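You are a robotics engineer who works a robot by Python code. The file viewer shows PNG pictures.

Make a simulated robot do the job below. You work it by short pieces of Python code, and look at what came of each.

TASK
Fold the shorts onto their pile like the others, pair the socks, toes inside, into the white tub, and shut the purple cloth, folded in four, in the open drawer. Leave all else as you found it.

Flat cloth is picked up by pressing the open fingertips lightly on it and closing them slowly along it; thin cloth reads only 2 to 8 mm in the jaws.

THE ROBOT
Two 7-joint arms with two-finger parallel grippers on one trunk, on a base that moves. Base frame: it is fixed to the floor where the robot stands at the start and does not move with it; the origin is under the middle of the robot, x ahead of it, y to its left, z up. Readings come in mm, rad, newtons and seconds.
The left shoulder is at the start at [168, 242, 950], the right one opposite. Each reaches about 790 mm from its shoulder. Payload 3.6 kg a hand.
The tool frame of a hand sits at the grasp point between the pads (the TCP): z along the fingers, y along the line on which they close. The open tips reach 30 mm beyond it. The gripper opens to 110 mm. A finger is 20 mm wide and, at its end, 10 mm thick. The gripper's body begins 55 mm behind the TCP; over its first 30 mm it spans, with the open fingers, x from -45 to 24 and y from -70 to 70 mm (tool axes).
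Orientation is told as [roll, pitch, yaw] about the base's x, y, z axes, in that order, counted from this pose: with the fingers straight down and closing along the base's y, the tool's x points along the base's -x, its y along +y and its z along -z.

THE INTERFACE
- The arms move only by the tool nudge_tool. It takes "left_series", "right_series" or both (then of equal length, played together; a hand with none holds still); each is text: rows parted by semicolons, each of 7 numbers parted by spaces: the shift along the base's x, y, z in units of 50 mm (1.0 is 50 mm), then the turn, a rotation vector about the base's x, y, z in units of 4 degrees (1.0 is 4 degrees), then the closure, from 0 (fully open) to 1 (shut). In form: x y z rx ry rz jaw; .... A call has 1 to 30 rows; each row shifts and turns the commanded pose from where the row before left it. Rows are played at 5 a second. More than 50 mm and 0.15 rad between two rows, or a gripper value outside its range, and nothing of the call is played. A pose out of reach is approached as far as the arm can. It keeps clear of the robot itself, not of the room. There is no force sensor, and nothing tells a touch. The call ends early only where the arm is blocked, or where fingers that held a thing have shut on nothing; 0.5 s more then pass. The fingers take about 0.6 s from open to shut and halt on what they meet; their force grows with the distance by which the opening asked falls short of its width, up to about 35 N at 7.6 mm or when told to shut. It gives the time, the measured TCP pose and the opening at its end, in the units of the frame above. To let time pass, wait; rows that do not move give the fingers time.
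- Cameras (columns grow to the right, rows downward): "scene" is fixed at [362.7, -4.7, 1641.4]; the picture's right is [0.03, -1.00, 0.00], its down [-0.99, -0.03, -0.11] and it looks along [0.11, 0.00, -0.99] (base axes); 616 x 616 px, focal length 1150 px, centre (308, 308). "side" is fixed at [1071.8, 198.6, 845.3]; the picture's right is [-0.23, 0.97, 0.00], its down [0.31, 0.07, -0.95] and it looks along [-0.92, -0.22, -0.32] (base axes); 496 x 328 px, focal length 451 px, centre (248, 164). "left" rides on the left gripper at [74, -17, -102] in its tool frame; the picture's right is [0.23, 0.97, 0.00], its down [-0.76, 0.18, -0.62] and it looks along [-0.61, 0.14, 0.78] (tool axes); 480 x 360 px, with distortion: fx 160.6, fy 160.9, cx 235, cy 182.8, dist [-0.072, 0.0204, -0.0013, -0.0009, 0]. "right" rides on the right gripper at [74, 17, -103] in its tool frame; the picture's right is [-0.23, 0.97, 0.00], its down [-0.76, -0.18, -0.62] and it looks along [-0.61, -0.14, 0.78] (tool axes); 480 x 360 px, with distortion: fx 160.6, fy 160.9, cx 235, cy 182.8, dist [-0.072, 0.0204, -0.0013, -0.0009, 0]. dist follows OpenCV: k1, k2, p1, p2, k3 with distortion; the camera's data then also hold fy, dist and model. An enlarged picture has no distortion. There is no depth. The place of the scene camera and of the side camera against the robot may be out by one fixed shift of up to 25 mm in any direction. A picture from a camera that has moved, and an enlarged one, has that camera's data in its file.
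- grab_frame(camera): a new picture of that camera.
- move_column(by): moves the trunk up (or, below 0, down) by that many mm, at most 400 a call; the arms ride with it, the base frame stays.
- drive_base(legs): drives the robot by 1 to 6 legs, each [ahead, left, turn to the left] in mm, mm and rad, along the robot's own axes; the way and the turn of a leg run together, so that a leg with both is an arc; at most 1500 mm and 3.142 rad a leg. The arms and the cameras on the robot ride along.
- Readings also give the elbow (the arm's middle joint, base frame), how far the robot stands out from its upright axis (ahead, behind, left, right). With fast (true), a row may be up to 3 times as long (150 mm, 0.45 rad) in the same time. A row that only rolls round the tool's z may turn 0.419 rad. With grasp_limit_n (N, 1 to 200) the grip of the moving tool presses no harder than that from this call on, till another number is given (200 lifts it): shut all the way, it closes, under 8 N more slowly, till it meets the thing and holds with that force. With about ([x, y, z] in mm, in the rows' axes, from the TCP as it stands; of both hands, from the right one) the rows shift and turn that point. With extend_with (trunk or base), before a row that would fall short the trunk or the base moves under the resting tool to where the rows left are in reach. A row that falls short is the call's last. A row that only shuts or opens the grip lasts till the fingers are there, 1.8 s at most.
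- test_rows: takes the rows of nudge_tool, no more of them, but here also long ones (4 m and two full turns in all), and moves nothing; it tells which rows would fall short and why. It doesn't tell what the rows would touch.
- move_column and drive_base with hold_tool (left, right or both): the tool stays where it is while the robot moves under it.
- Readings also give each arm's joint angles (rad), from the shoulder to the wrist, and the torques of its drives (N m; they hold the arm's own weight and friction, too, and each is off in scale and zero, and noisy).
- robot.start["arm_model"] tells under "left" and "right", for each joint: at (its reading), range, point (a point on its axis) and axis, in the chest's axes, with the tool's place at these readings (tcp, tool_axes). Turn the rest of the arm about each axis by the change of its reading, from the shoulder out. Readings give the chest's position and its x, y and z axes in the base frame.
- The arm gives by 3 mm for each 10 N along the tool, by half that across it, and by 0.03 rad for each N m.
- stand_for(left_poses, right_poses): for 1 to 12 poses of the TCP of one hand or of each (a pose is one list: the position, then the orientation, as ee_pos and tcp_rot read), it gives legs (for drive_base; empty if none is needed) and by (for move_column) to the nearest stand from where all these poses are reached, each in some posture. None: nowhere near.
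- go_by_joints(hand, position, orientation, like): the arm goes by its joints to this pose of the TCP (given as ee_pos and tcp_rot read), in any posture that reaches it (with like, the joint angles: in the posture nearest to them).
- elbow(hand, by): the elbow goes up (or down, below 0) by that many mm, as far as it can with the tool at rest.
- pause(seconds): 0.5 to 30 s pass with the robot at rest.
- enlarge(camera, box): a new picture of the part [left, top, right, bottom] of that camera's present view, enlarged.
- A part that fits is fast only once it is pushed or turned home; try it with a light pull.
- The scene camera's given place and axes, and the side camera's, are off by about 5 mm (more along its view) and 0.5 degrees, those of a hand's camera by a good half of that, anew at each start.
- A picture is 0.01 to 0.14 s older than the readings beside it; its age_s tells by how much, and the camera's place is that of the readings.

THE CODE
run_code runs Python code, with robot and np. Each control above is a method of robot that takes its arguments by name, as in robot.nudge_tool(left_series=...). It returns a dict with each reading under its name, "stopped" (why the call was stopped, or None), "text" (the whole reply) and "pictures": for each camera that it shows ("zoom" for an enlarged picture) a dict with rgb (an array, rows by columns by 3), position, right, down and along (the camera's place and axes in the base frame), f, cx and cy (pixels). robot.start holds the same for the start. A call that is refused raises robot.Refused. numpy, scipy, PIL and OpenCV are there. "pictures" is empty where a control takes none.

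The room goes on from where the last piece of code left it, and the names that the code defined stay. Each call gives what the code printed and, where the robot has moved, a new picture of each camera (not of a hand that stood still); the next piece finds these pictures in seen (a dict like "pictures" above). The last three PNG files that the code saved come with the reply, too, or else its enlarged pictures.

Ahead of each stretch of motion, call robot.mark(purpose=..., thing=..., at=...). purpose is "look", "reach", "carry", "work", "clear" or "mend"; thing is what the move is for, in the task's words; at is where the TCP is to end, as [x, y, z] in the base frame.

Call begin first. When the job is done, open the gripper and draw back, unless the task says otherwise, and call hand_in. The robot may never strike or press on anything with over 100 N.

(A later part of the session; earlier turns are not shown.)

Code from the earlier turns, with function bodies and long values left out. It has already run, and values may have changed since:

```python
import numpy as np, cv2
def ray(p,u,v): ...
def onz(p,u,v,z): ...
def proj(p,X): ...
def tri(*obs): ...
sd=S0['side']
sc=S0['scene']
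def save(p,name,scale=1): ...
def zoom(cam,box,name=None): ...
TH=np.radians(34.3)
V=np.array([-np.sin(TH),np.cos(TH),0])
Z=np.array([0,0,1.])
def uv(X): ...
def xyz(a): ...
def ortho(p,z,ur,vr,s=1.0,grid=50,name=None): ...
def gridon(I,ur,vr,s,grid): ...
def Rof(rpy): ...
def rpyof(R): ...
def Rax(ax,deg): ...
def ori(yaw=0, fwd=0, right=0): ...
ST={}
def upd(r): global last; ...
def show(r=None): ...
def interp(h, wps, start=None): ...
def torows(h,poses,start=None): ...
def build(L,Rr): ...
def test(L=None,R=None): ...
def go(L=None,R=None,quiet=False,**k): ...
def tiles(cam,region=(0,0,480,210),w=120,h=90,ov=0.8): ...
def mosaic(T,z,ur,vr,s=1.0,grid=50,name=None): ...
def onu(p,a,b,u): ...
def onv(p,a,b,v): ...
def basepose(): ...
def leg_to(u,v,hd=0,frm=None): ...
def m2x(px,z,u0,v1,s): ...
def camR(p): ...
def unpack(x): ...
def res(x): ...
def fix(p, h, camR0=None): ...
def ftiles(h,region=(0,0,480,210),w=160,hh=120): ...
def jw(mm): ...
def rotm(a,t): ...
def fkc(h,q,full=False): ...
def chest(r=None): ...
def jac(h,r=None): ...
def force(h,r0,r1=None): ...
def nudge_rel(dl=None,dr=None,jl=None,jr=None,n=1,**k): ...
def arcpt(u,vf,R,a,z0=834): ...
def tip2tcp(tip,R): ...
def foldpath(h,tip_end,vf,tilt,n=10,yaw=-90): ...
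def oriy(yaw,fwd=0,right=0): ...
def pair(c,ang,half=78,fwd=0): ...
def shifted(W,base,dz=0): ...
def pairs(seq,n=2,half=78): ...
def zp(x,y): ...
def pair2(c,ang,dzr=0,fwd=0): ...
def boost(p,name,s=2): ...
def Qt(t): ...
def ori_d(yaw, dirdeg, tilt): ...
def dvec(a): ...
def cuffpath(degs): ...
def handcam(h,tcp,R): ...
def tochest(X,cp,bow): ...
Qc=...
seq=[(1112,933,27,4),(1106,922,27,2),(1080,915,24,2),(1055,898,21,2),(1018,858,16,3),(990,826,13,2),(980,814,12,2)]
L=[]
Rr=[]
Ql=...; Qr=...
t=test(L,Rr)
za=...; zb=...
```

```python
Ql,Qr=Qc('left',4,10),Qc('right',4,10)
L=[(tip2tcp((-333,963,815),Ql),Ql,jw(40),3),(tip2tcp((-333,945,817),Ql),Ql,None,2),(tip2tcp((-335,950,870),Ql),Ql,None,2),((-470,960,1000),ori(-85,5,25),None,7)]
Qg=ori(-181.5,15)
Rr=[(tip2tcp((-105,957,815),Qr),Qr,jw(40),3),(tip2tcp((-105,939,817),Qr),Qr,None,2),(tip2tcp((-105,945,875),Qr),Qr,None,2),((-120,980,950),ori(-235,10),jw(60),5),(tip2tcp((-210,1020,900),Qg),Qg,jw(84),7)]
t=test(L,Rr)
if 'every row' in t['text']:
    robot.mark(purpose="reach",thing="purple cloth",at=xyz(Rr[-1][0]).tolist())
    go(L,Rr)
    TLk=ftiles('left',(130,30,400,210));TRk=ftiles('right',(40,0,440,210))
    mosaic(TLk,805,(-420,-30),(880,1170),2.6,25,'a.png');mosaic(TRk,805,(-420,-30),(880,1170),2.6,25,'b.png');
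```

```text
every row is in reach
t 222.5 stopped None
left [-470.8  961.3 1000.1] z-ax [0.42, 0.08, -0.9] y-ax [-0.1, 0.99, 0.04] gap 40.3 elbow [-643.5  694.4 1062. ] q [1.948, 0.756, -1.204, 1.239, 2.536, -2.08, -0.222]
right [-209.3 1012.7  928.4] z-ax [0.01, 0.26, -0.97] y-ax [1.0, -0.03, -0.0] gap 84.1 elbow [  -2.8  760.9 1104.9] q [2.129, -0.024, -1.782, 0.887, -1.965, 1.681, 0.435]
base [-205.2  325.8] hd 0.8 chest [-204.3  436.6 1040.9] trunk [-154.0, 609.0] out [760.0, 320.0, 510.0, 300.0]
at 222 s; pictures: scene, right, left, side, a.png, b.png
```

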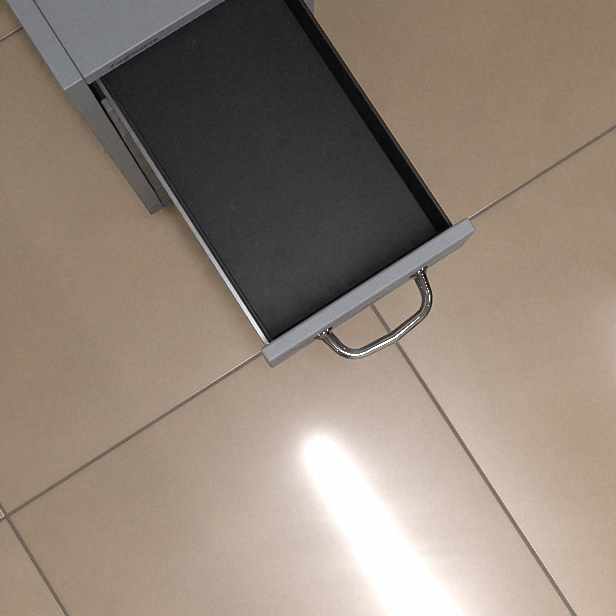

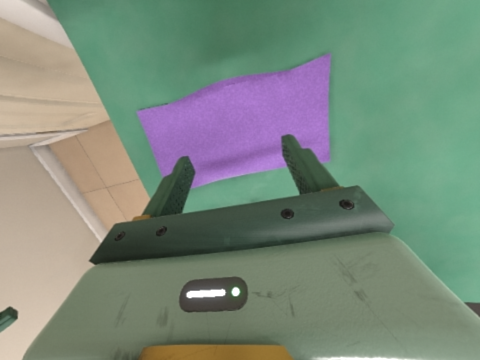

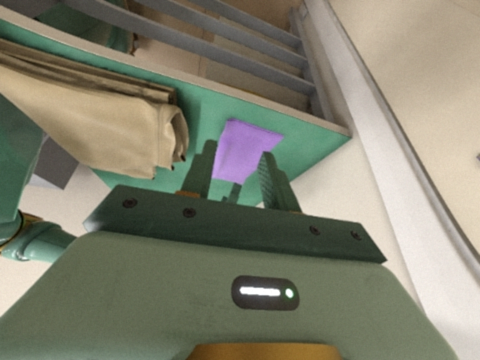

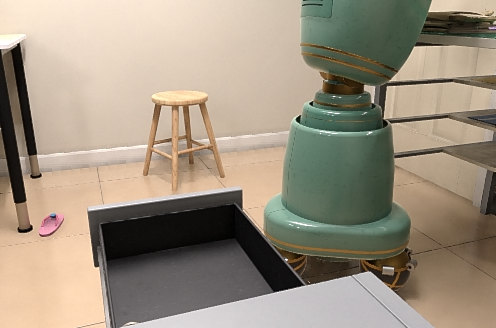

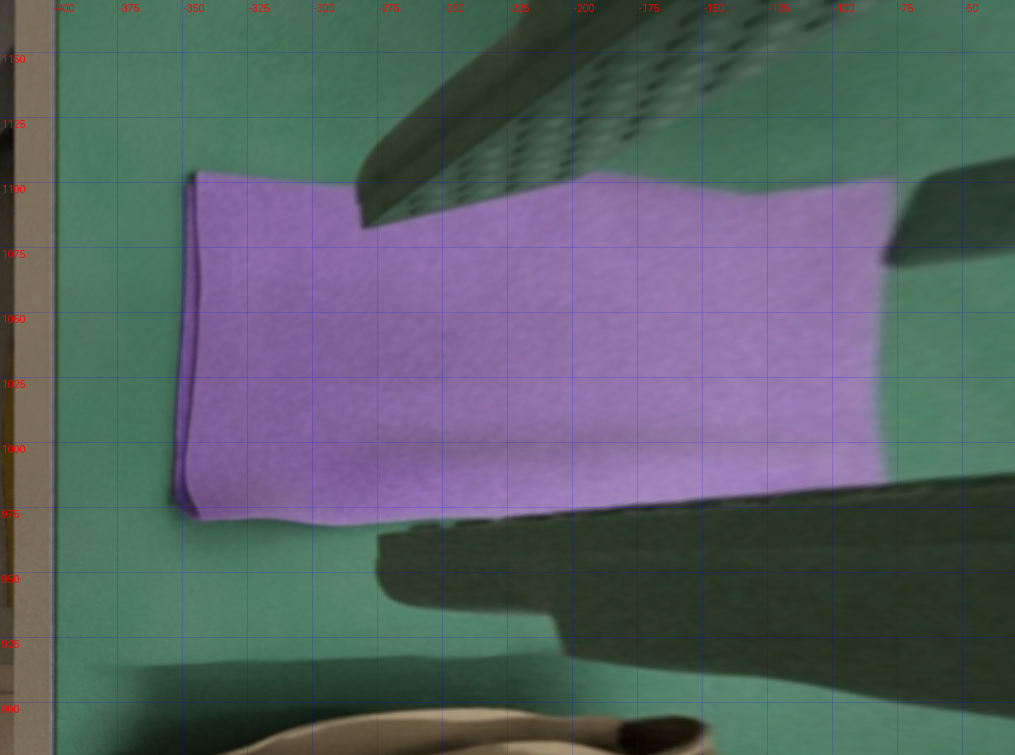

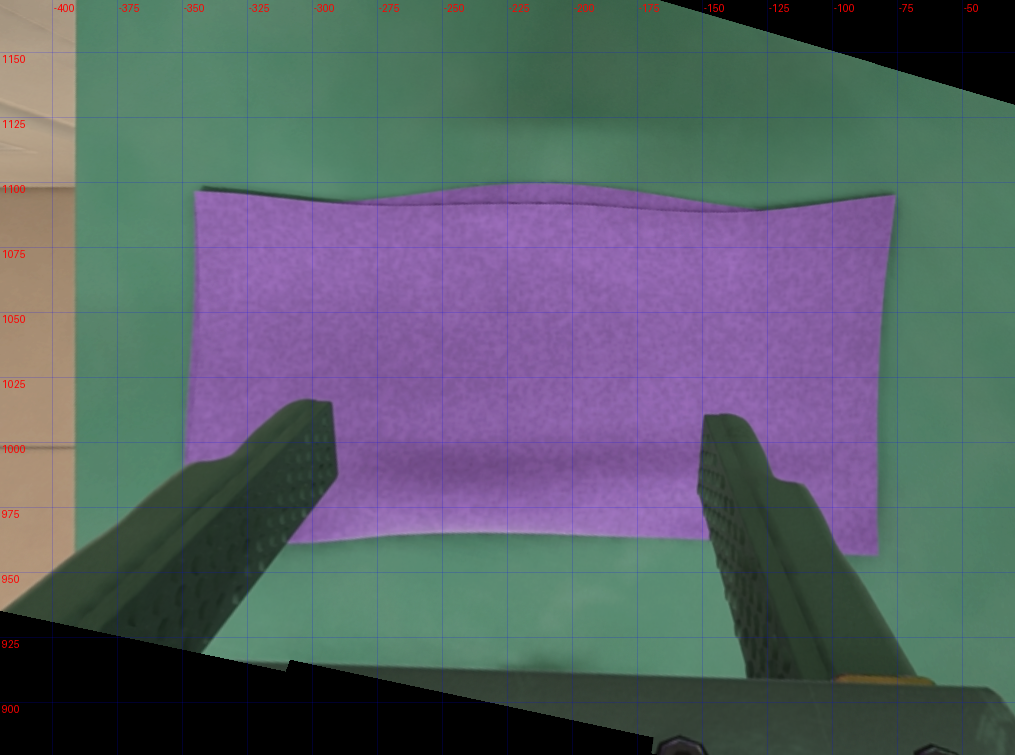

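```python
Qg=ori(-181,15)
Rr=[(tip2tcp((-214,1032,840),Qg),Qg,jw(80),3),(tip2tcp((-214,1033,815),Qg),Qg,None,2),(tip2tcp((-214,1033,808),Qg),Qg,None,1)]
t=test(None,Rr)
if 'every row' in t['text']:
    robot.mark(purpose="reach",thing="purple cloth",at=xyz(Rr[-1][0]).tolist())
    go(None,Rr);print(Rr[-1][0])
    r0=last;p0=uv(ST['right'][0])
    nudge_rel(None,(0,0,-3),quiet=True);print(uv(ST['right'][0])-p0,force('right',r0))
    TRk=ftiles('right',(0,0,480,210));mosaic(TRk,805,(-420,-30),(930,1140),2.6,25,'b.png');
```

```text
every row is in reach
t 224.2 stopped None
left [-470.9  961.2 1000.1] z-ax [0.43, 0.08, -0.9] y-ax [-0.1, 0.99, 0.04] gap 40.3 elbow [-643.5  694.4 1062. ] q [1.948, 0.756, -1.203, 1.239, 2.536, -2.08, -0.222]
right [-214.4 1025.3  837.2] z-ax [-0.01, 0.26, -0.97] y-ax [1.0, -0.01, -0.01] gap 81.1 elbow [ -13.3  766.8 1050. ] q [1.953, -0.059, -1.801, 0.813, -2.005, 1.513, 0.48]
base [-205.2  325.8] hd 0.8 chest [-204.5  436.6 1040.9] trunk [-154.0, 609.0] out [770.0, 320.0, 510.0, 300.0]
[-214.  1025.2  837. ]
[ 0.1 -0.3 -2. ] [ 1.1 -0.4  1.6]
at 225 s; pictures: scene, right, side, b.png
```

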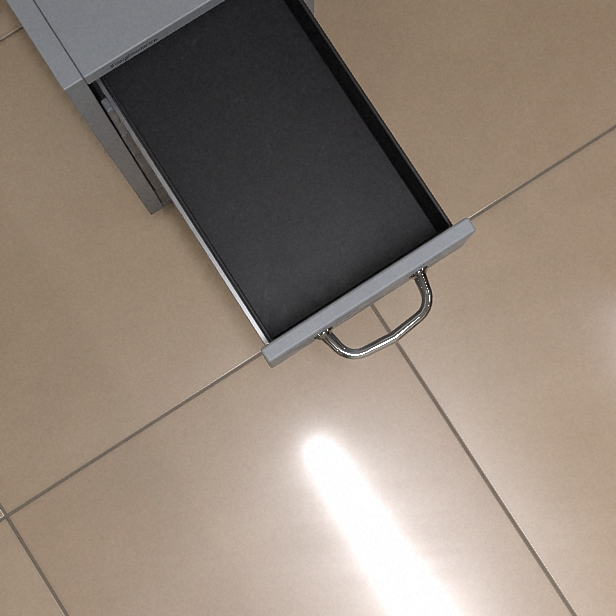

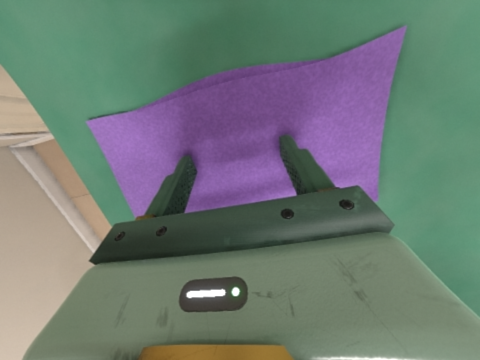

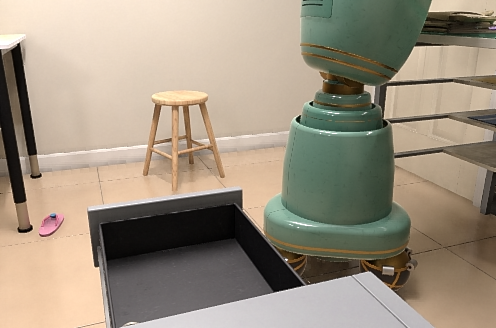

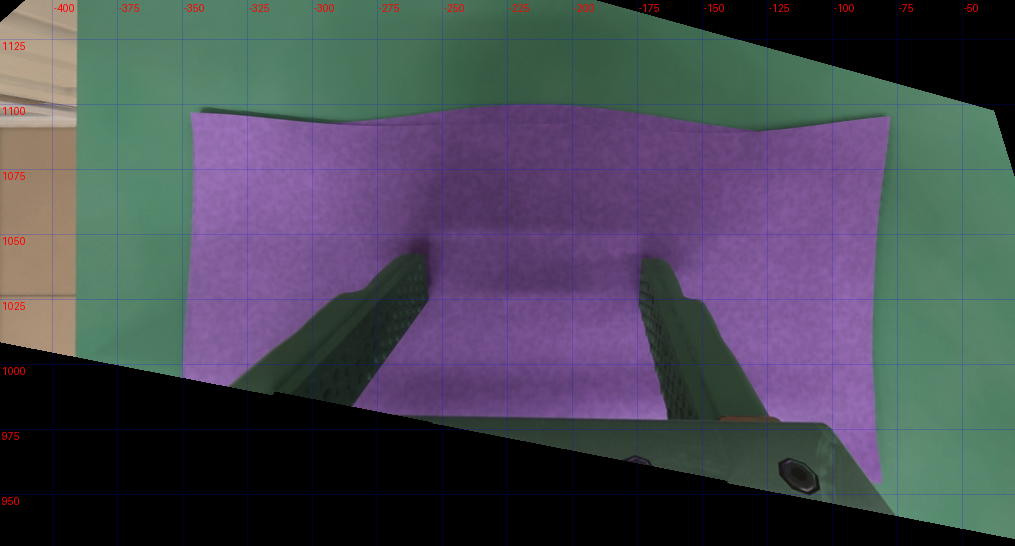

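```python
robot.mark(purpose="work",thing="purple cloth",at=ST['right'][0].tolist())
pr=uv(ST['right'][0]);r0=last
go(None,[(pr+(0,0,-2.5),None,None,1),(None,None,None,1),(None,None,1,13)]);print(force('right',r0))
zb=zoom('right',[80,20,400,260]);save(zb,'a.png',2)
za=zoom('left',[190,110,310,200]);save(za,'b.png',2)
```

```text
t 231.3 stopped None
left [-470.8  960.5 1000.7] z-ax [0.42, 0.08, -0.9] y-ax [-0.1, 0.99, 0.04] gap 40.3 elbow [-643.4  694.5 1062.1] q [1.948, 0.756, -1.203, 1.239, 2.536, -2.08, -0.222]
right [-213.9 1025.3  835.6] z-ax [-0.0, 0.27, -0.96] y-ax [1.0, -0.01, -0.0] gap 4.3 elbow [ -14.5  766.2 1048.9] q [1.95, -0.065, -1.806, 0.808, -2.009, 1.51, 0.482]
base [-205.1  325.7] hd 0.8 chest [-204.6  435.5 1041.2] trunk [-154.0, 609.0] out [770.0, 320.0, 510.0, 300.0]
[-0.1  1.6  4.6]
at 231 s; pictures: scene, right, side, a.png, b.png
```

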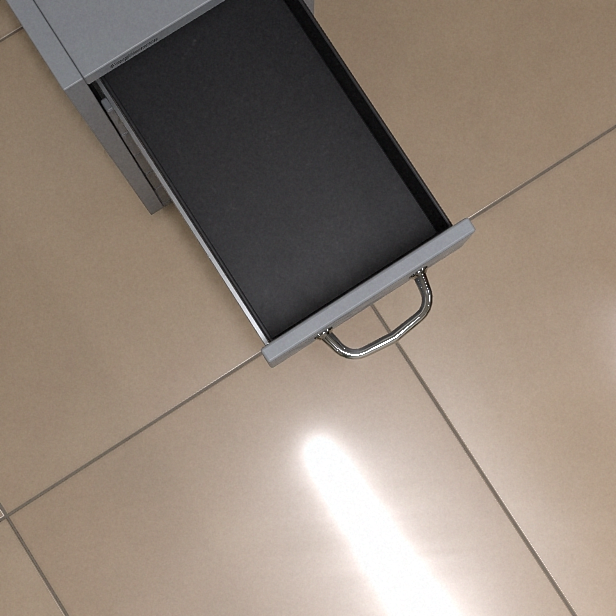

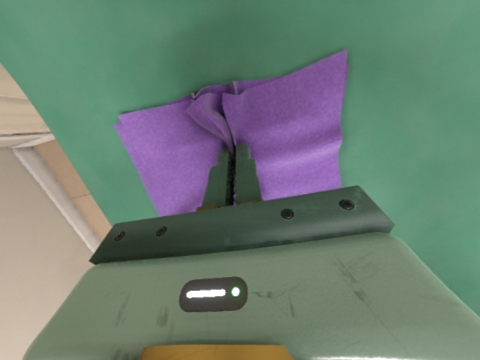

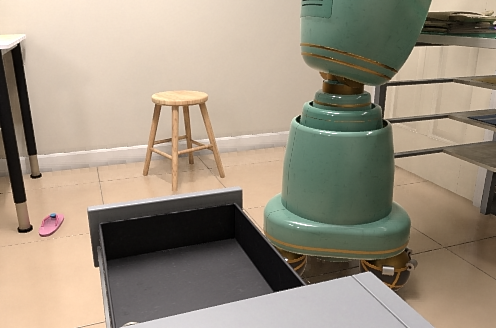

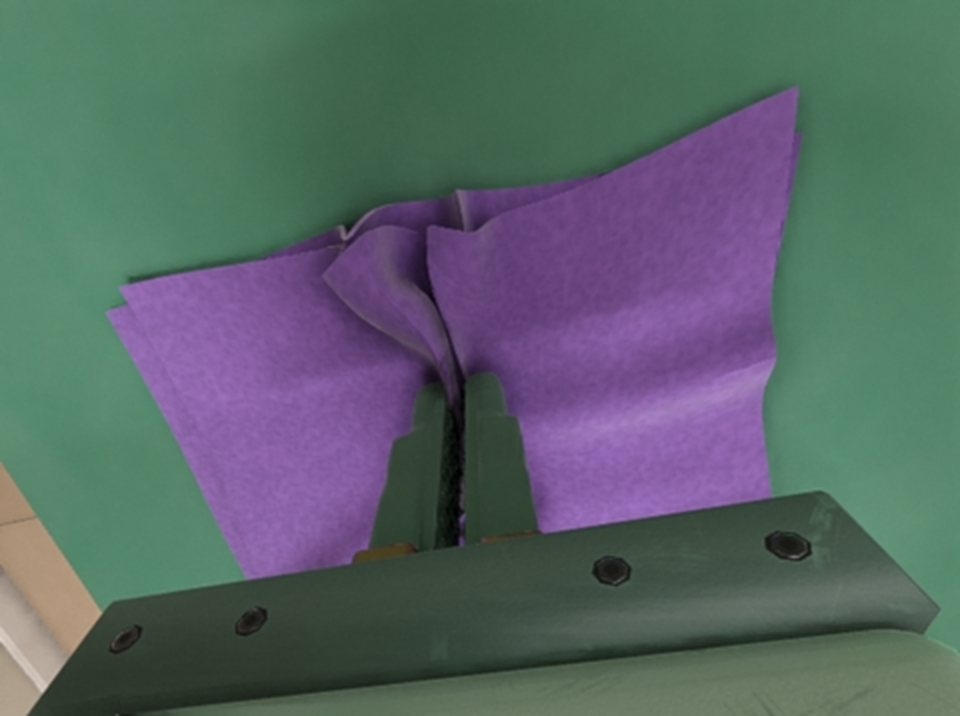

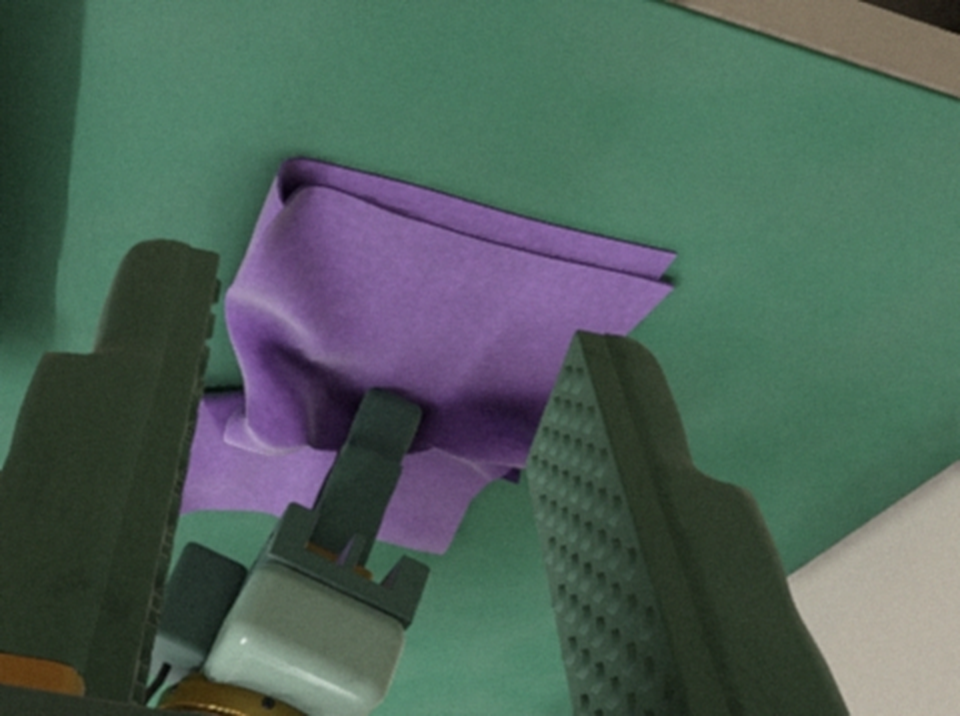

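```python
robot.mark(purpose="carry",thing="purple cloth",at=xyz((-214,1020,960)).tolist())
go(None,[(tip2tcp((-214,1033,930),Qg),Qg,None,7)])
zb=zoom('right',[140,40,340,190]);save(zb,'a.png',2)
za=zoom('left',[170,120,330,240]);save(za,'b.png',2)
```

```text
t 233.1 stopped None
left [-470.9  961.   999.9] z-ax [0.43, 0.08, -0.9] y-ax [-0.1, 0.99, 0.04] gap 40.3 elbow [-643.6  694.6 1061.1] q [1.948, 0.757, -1.203, 1.241, 2.536, -2.079, -0.222]
right [-215.1 1025.   955.4] z-ax [-0.0, 0.25, -0.97] y-ax [1.0, -0.01, -0.0] gap 4.3 elbow [ -33.   753.7 1111.9] q [2.157, -0.122, -1.794, 0.663, -1.918, 1.745, 0.26]
base [-205.2  325.8] hd 0.8 chest [-205.   436.5 1041. ] trunk [-154.0, 609.0] out [770.0, 320.0, 510.0, 300.0]
at 234 s; pictures: scene, right, side, a.png, b.png
```

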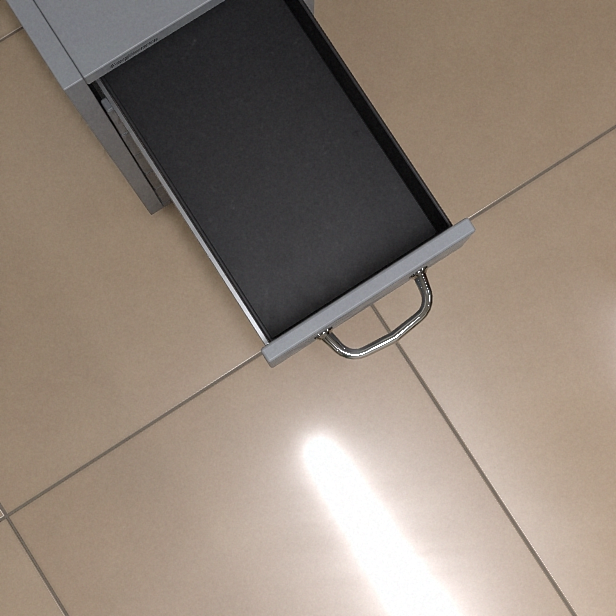

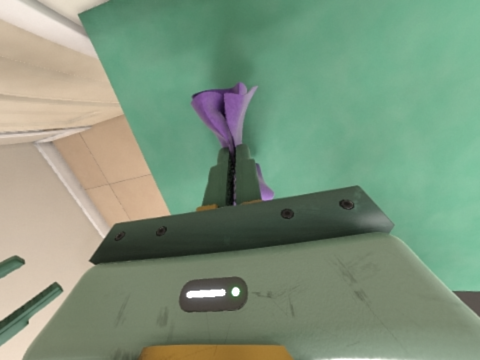

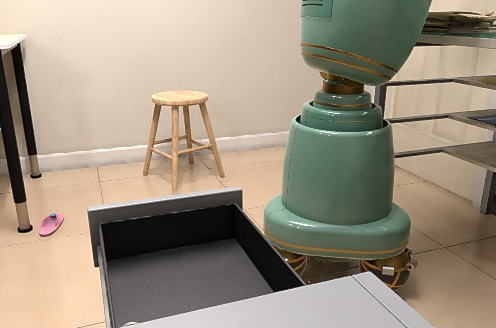

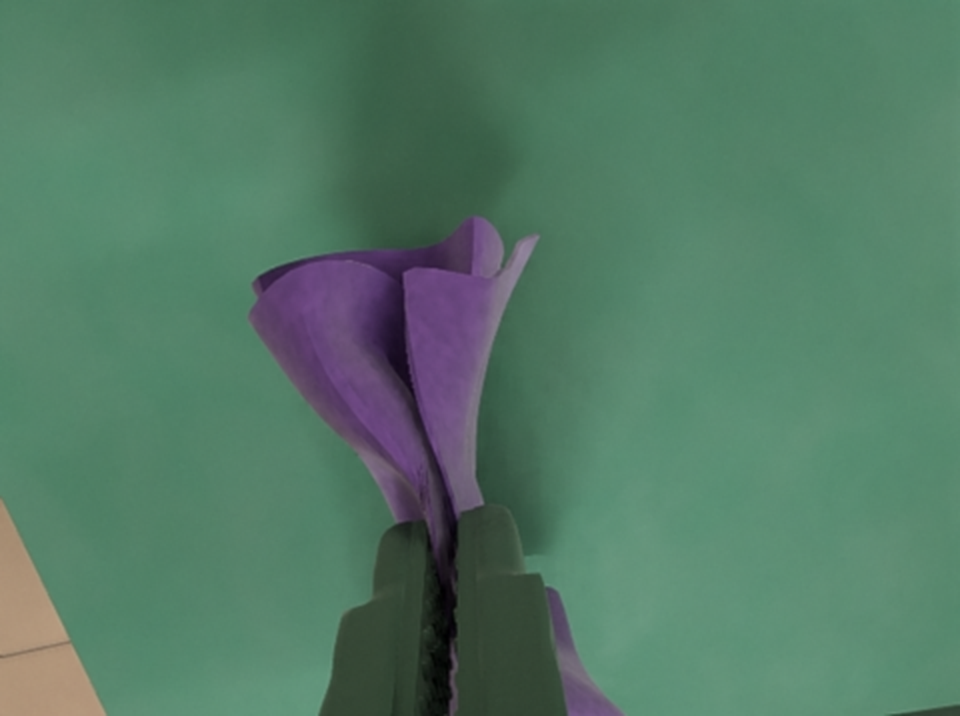

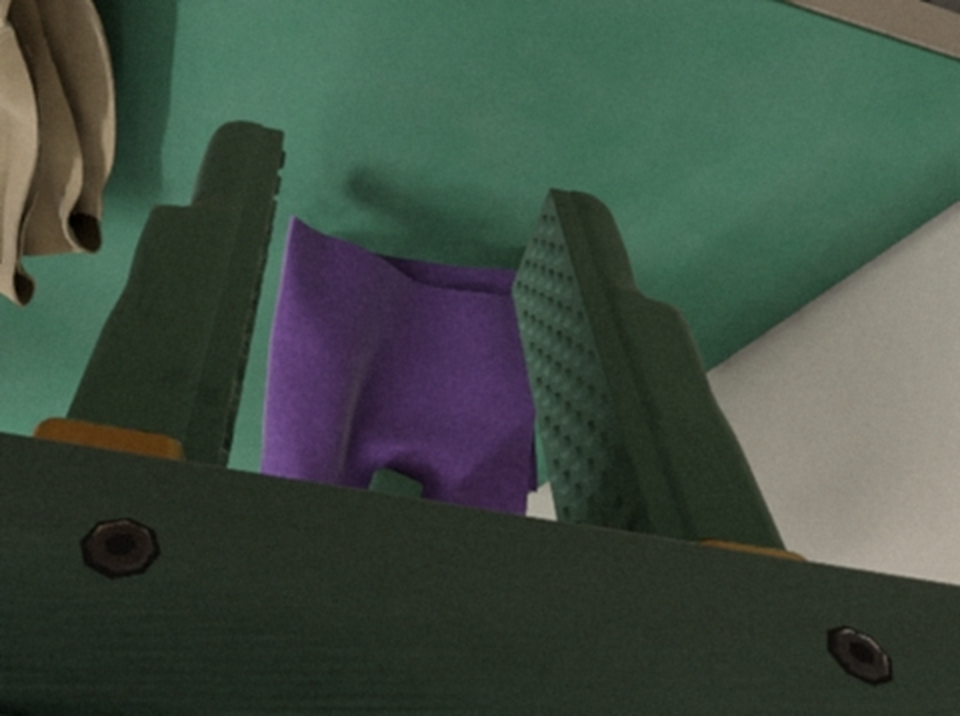

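```python
show()
import inspect
p=robot.grab_frame(camera='scene')['pictures']['scene']; save(p,'sc_now.png',1.5)
q=robot.grab_frame(camera='side')['pictures']['side']; save(q,'sd_now.png',2)
```

```text
t 233.1 stopped None
left [-470.9  961.   999.9] z-ax [0.43, 0.08, -0.9] y-ax [-0.1, 0.99, 0.04] gap 40.3 elbow [-643.6  694.6 1061.1] q [1.948, 0.757, -1.203, 1.241, 2.536, -2.079, -0.222]
right [-215.1 1025.   955.4] z-ax [-0.0, 0.25, -0.97] y-ax [1.0, -0.01, -0.0] gap 4.3 elbow [ -33.   753.7 1111.9] q [2.157, -0.122, -1.794, 0.663, -1.918, 1.745, 0.26]
base [-205.2  325.8] hd 0.8 chest [-205.   436.5 1041. ] trunk [-154.0, 609.0] out [770.0, 320.0, 510.0, 300.0]
at 234 s; pictures: sc_now.png, sd_now.png
```

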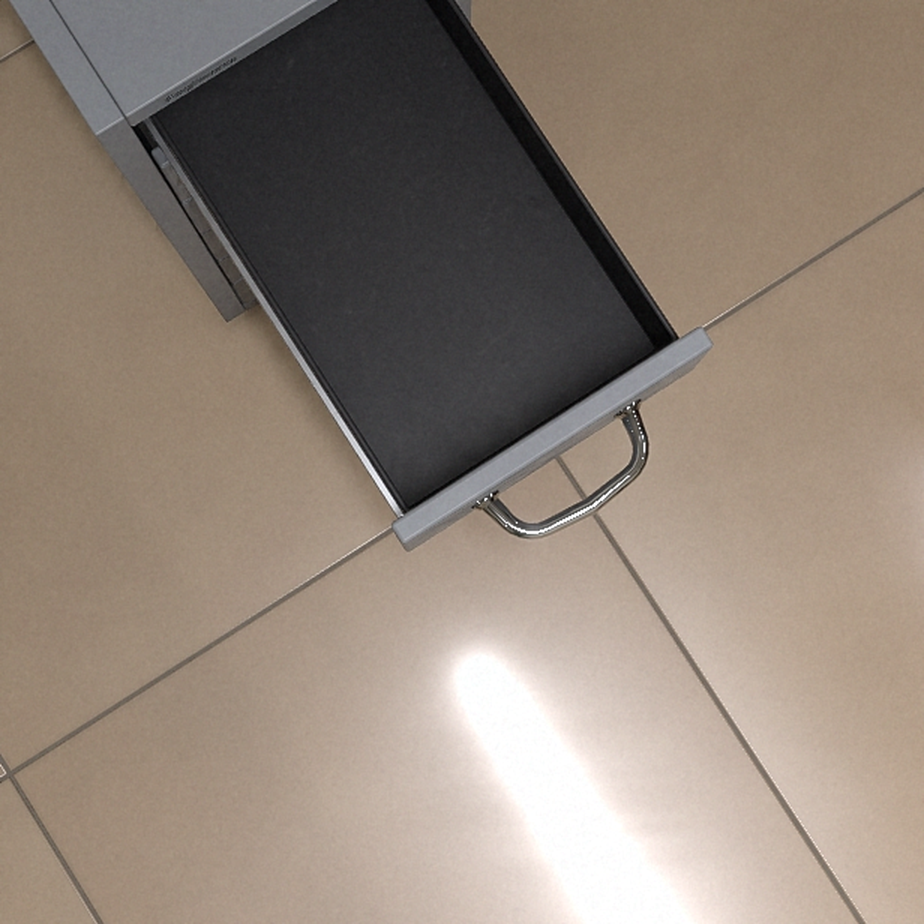

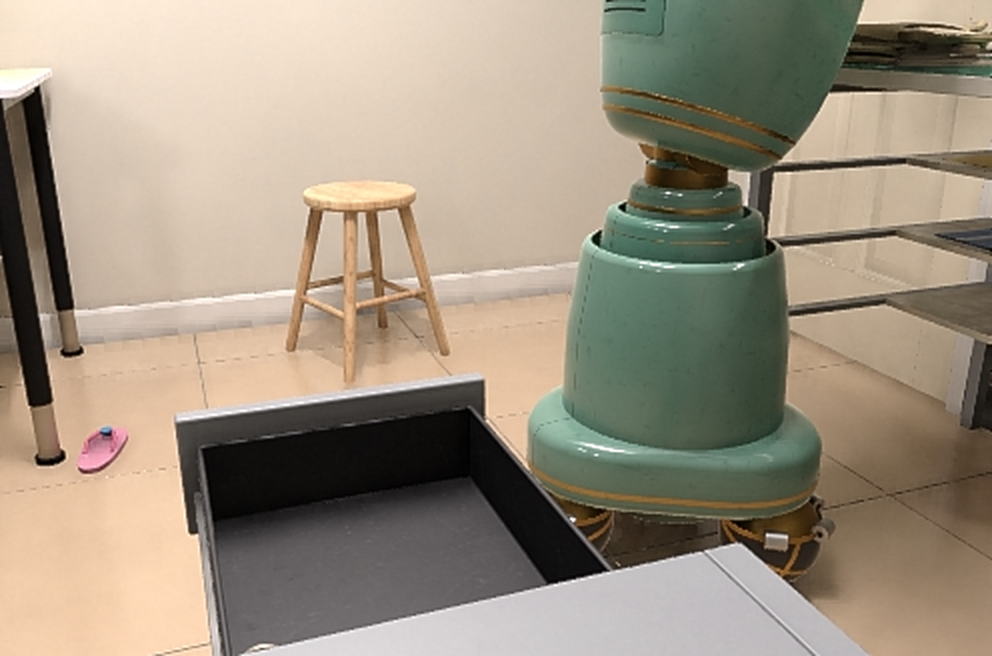

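```python
pl=robot.grab_frame(camera='left')['pictures']['left']; save(pl,'l_now.png',2)
pr=robot.grab_frame(camera='right')['pictures']['right']; save(pr,'r_now.png',2)
```

```text
at 234 s; pictures: l_now.png, r_now.png
```

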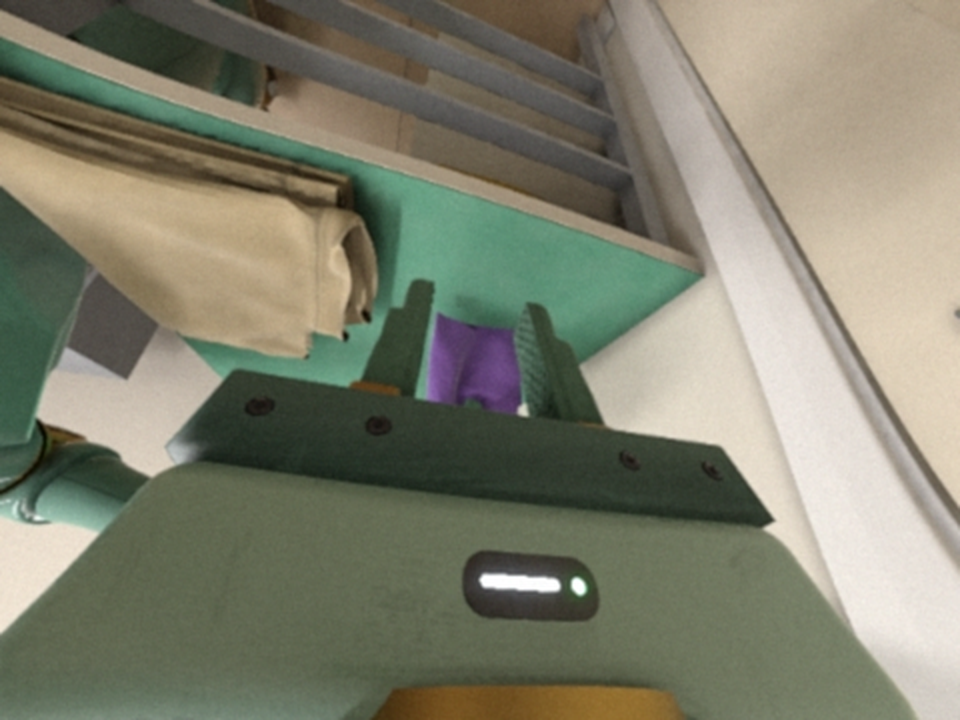

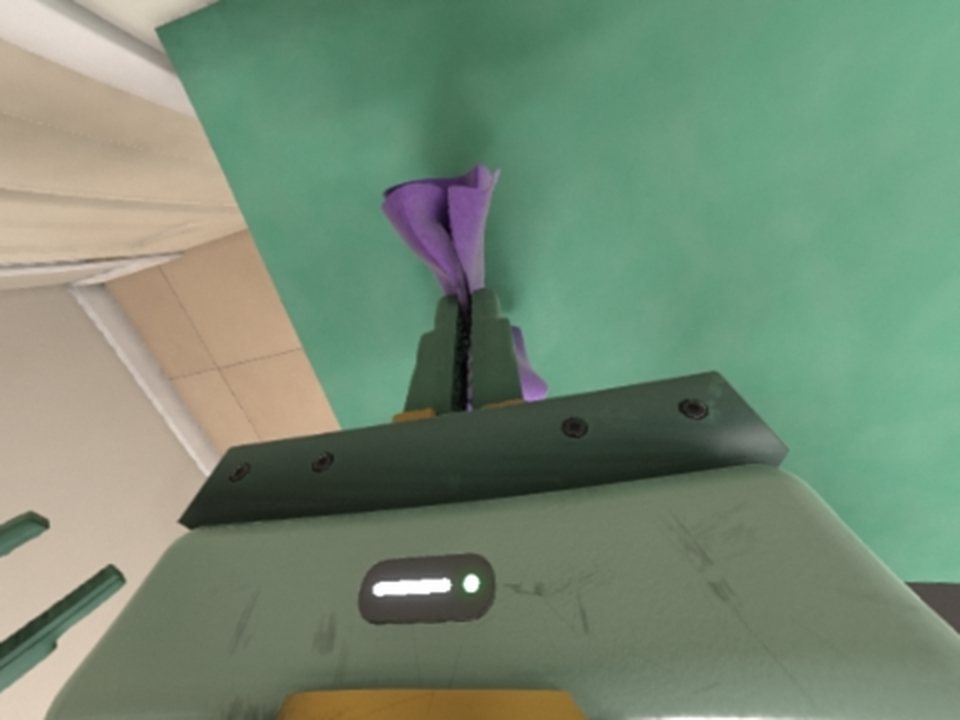

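```python
zl=zoom('left',(190,130,290,220),'zl.png')
zr=zoom('right',(170,70,300,210),'zr.png')
zs=zoom('side',(70,170,330,328),'zs.png')
print(zs['rgb'].shape)
```

```text
(328, 496, 3)
at 234 s; pictures: zl.png, zr.png, zs.png
```

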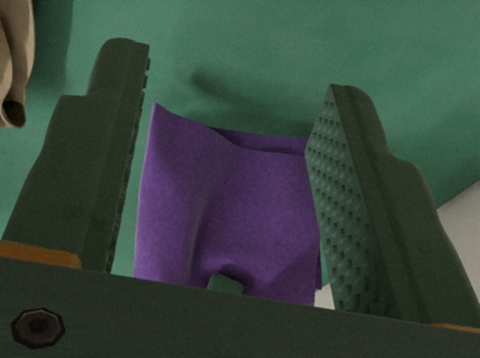

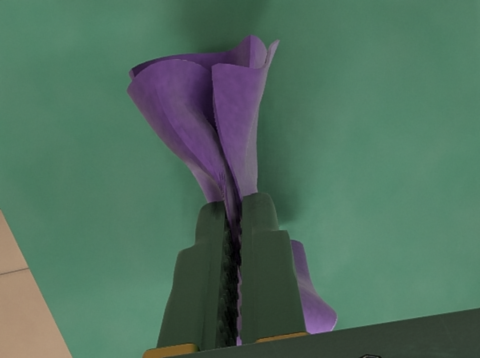

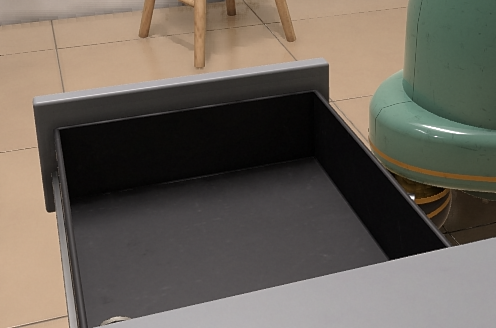

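```python
z1=zoom('side',(95,295,175,328)); boost(z1,'z1.png',2)
z2=zoom('scene',(60,0,340,140)); boost(z2,'z2.png',1.5)
z3=zoom('scene',(240,170,490,400)); boost(z3,'z3.png',1.5)
```

```text
at 234 s; pictures: z1.png, z2.png, z3.png
```

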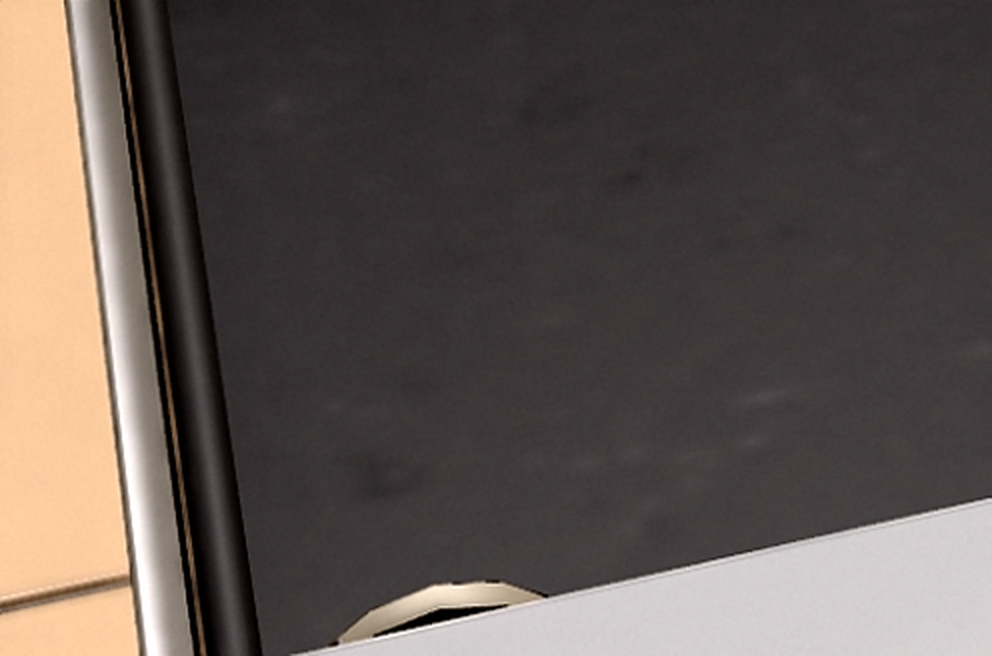

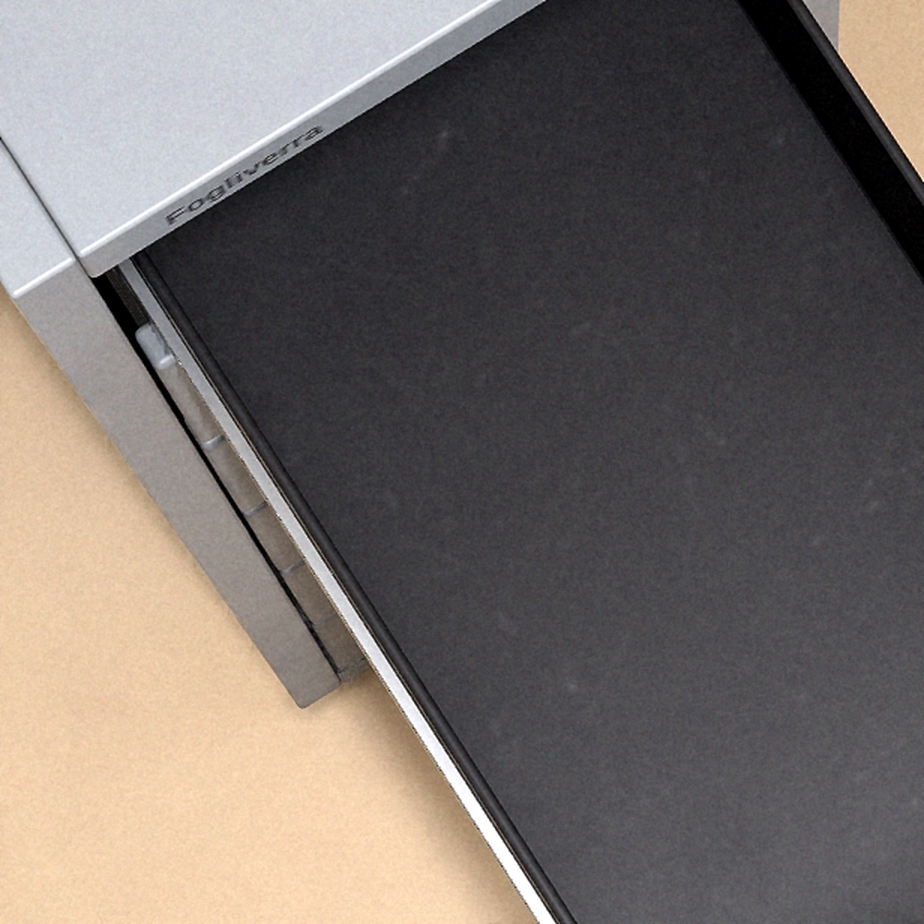

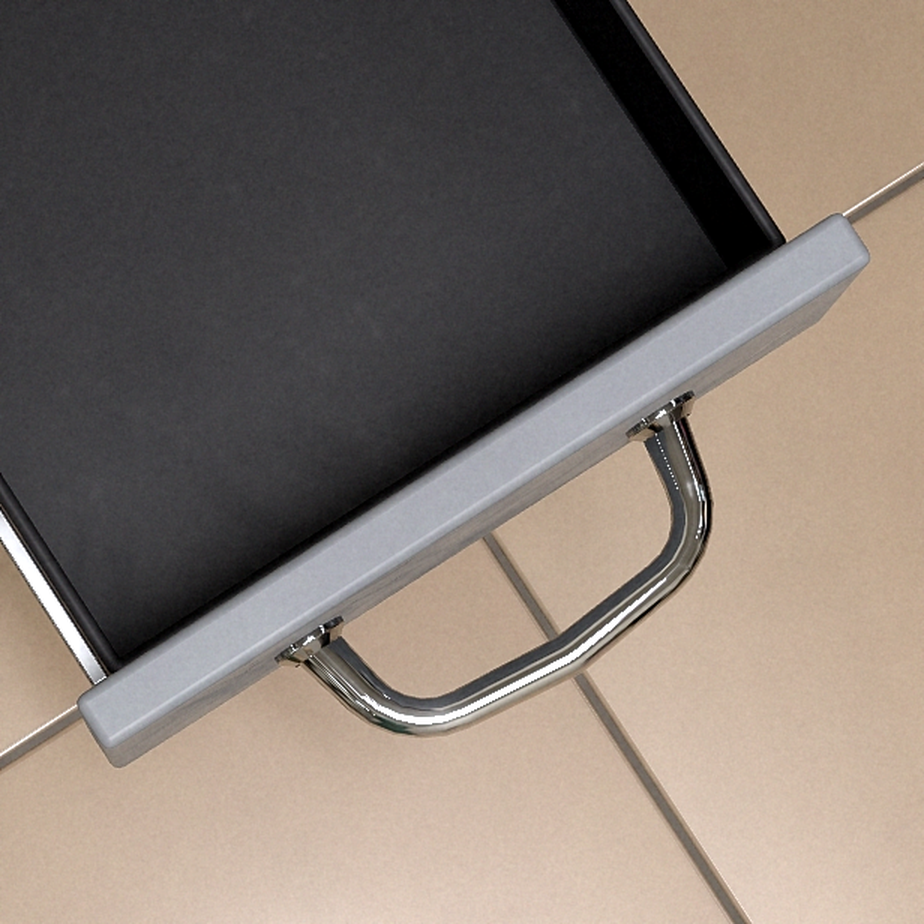

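```python
za=zoom('side',(220,180,280,250)); boost(za,'za.png',2)
zb=zoom('side',(80,200,140,275)); boost(zb,'zb.png',2)
for nm,a,b in [('+v inner top',(328,63),(80,702)),('-v inner top',(35,104),(840,214))]:
    X,e=tri((zs,*a),(z3,b[0]/1.5,b[1]/1.5));print(nm,uv(X),e)
print(uv(sc['position']),uv(sd['position']))
```

```text
+v inner top [ 384.  -215.6  586.3] [2.1, 2.1]
-v inner top [ 385.6 -442.7  586.6] [1.7, 1.7]
[ 297.  -208.3 1641.4] [ 997.3 -439.9  845.3]
at 234 s; pictures: za.png, zb.png
```

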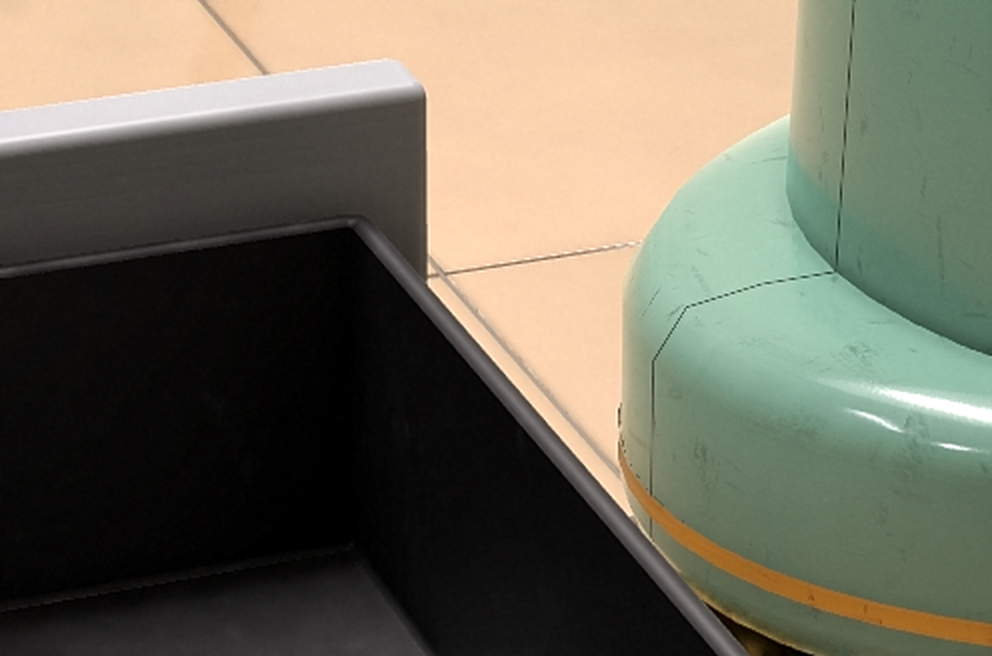

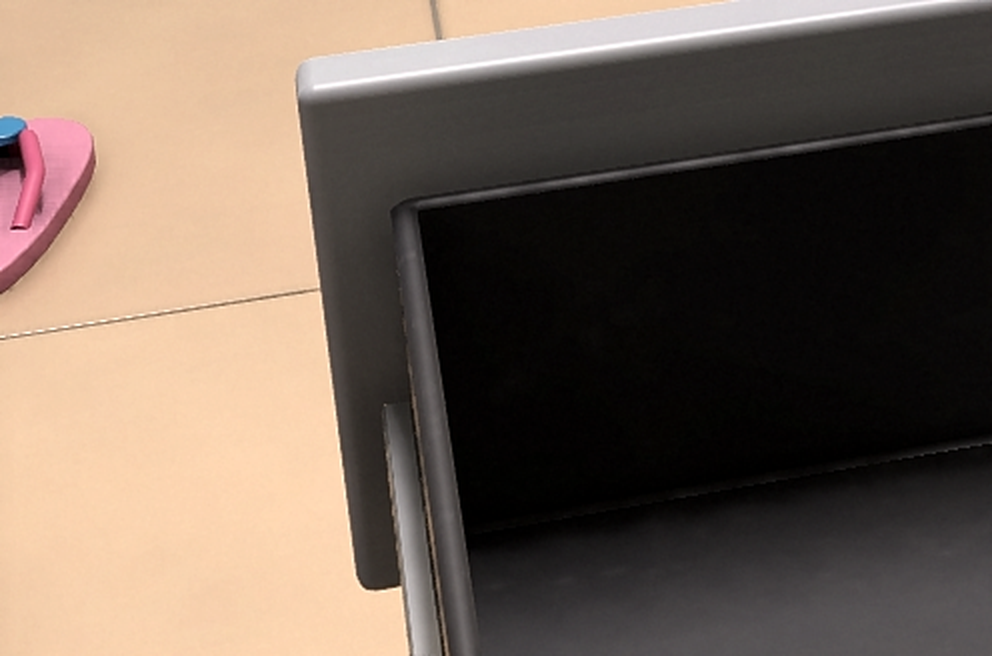

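```python
for nm,p_,x,y,u0 in [('+v panel inner top',za,425,88,385),('+v box rim inner',za,355,224,389),('+v floor corner',za,352,550,389),('-v panel inner top',zb,299,92,385),('-v rim inner',zb,418,208,389),('-v panel bottom',zb,360,588,385),('floor line',zb,700,490,389)]:
    print(nm,onu(p_,x/2,y/2,u0))
print('handle',[uv(onz(z3,x/1.5,y/1.5,540)) for x,y in [(310,640),(660,415),(420,738),(578,675),(712,520)]])
print('cab top corner',uv(onz(z2,15/1.5,295/1.5,610)),uv(onz(z2,540/1.5,-20/1.5,610)),'bottom corner',uv(onz(z2,300/1.5,708/1.5,0)))
print('floor -v edge',[uv(onz(z3,x/1.5,y/1.5,499)) for x,y in [(552,0),(728,268)]])
print('rim +v edge',[uv(onz(z2,x/1.5,y/1.5,563)) for x,y in [(150,255),(578,922)]])
print('key',onu(z1,450/2,582/2,670))
```

```text
+v panel inner top [ 385.  -217.3  586.3]
+v box rim inner [ 389.  -231.2  565.6]
+v floor corner [ 389.  -232.3  505.6]
-v panel inner top [ 385.  -445.4  587.1]
-v rim inner [ 389.  -429.7  566. ]
-v panel bottom [ 385.  -445.4  497.6]
floor line [ 389.  -390.1  506.7]
handle [array([ 370., -273.,  540.]), array([ 370.4, -382.1,  540. ]), array([ 333.1, -283.3,  540. ]), array([ 324.8, -326.8,  540. ]), array([ 340. , -378.4,  540. ])]
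cab top corner [ 683.9 -189.2  610. ] [ 682.2 -361.3  610. ] bottom corner [ 686.  -186.6    0. ]
floor -v edge [array([ 485.3, -426.5,  499. ]), array([ 397. , -426.3,  499. ])]
rim +v edge [array([ 690.6, -227.8,  563. ]), array([ 456.7, -228.5,  563. ])]
key [ 670.  -419.6  602.4]
at 234 s; pictures: none, as the robot has not moved
```

```python
import os,glob
fs=sorted(glob.glob('*.png'),key=os.path.getmtime);print(os.getcwd(),fs)
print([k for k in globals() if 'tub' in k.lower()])
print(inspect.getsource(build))
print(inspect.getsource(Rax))
print('lower front',[uv(onz(z2,x/1.5,y/1.5,493)) for x,y in [(138,330),(160,367)]])
p=pr
print([uv(onz(p,x,y,802)) for x,y in [(479,5),(479,280),(400,100)]])
```

```text
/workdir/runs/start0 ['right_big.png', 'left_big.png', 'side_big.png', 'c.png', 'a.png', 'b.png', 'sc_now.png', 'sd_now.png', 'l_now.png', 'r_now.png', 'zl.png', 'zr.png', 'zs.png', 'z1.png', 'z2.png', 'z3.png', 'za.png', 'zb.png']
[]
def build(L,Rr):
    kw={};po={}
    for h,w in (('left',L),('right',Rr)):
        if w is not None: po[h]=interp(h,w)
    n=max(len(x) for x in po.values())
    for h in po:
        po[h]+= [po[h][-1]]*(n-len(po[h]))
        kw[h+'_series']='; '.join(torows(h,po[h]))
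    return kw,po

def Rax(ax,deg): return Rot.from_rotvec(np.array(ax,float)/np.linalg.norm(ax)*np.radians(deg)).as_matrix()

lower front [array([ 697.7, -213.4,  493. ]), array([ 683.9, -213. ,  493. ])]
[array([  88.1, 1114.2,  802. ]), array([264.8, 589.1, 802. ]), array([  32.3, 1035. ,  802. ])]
at 234 s; pictures: none, as the robot has not moved
```

```python
BF=np.array([-40.,-90.]);HF=-90
(bu,bv),h0=basepose();hd0=np.degrees(h0-TH)-90
def now(pos,R):
    d=xyz((pos[0]-BF[0],pos[1]-BF[1],0));Rz=Rax(Z,hd0-HF)
    q=uv(Rz@d)+np.array([bu,bv,pos[2]]);return q,Rz@R
def Ql(t,lean=15): return Rax(-V,t)@ori(-180,lean)
print(np.round(uv(Ql(30)[:,2]),2),np.round(uv(Ql(30)[:,1]),2))
seq=[((520,-330,1000),Ql(0),8),((650,-330,620),Ql(25),4),((550,-330,518),Ql(32),3),((480,-330,600),Ql(32),2),((440,-330,680),Ql(40,0),2),((330,-330,660),Ql(50,0),2),((345,-330,568),Ql(50,0),2),((684,-330,568),Ql(50,0),4)]
W=[]
for tip,R,n in seq:
    q,Rn=now(tip2tcp(tip,R),R);W.append((q,Rn,None,n))
print(W[0][0])
t=test(None,W)
Lc=[((-450,746,980),ori(-30,10,10),None,8)]
t=test(Lc,W[:1])
```

```text
[ 0.5  0.3 -0.8] [0.9 0.  0.5]
[  34.4  889.3 1029. ]
right hand would fall short: row 18, 19, 20, 21, 22, 23, 24, 25, 26, 27 (row 18: joint 5 at its end (1 is at the shoulder); short by 44.0 mm and 0.14 rad; another posture of the arm reaches the last pose; with extend_with the robot looks for a place from which the rows are in reach)
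every row is in reach
at 234 s; pictures: scene, side
```

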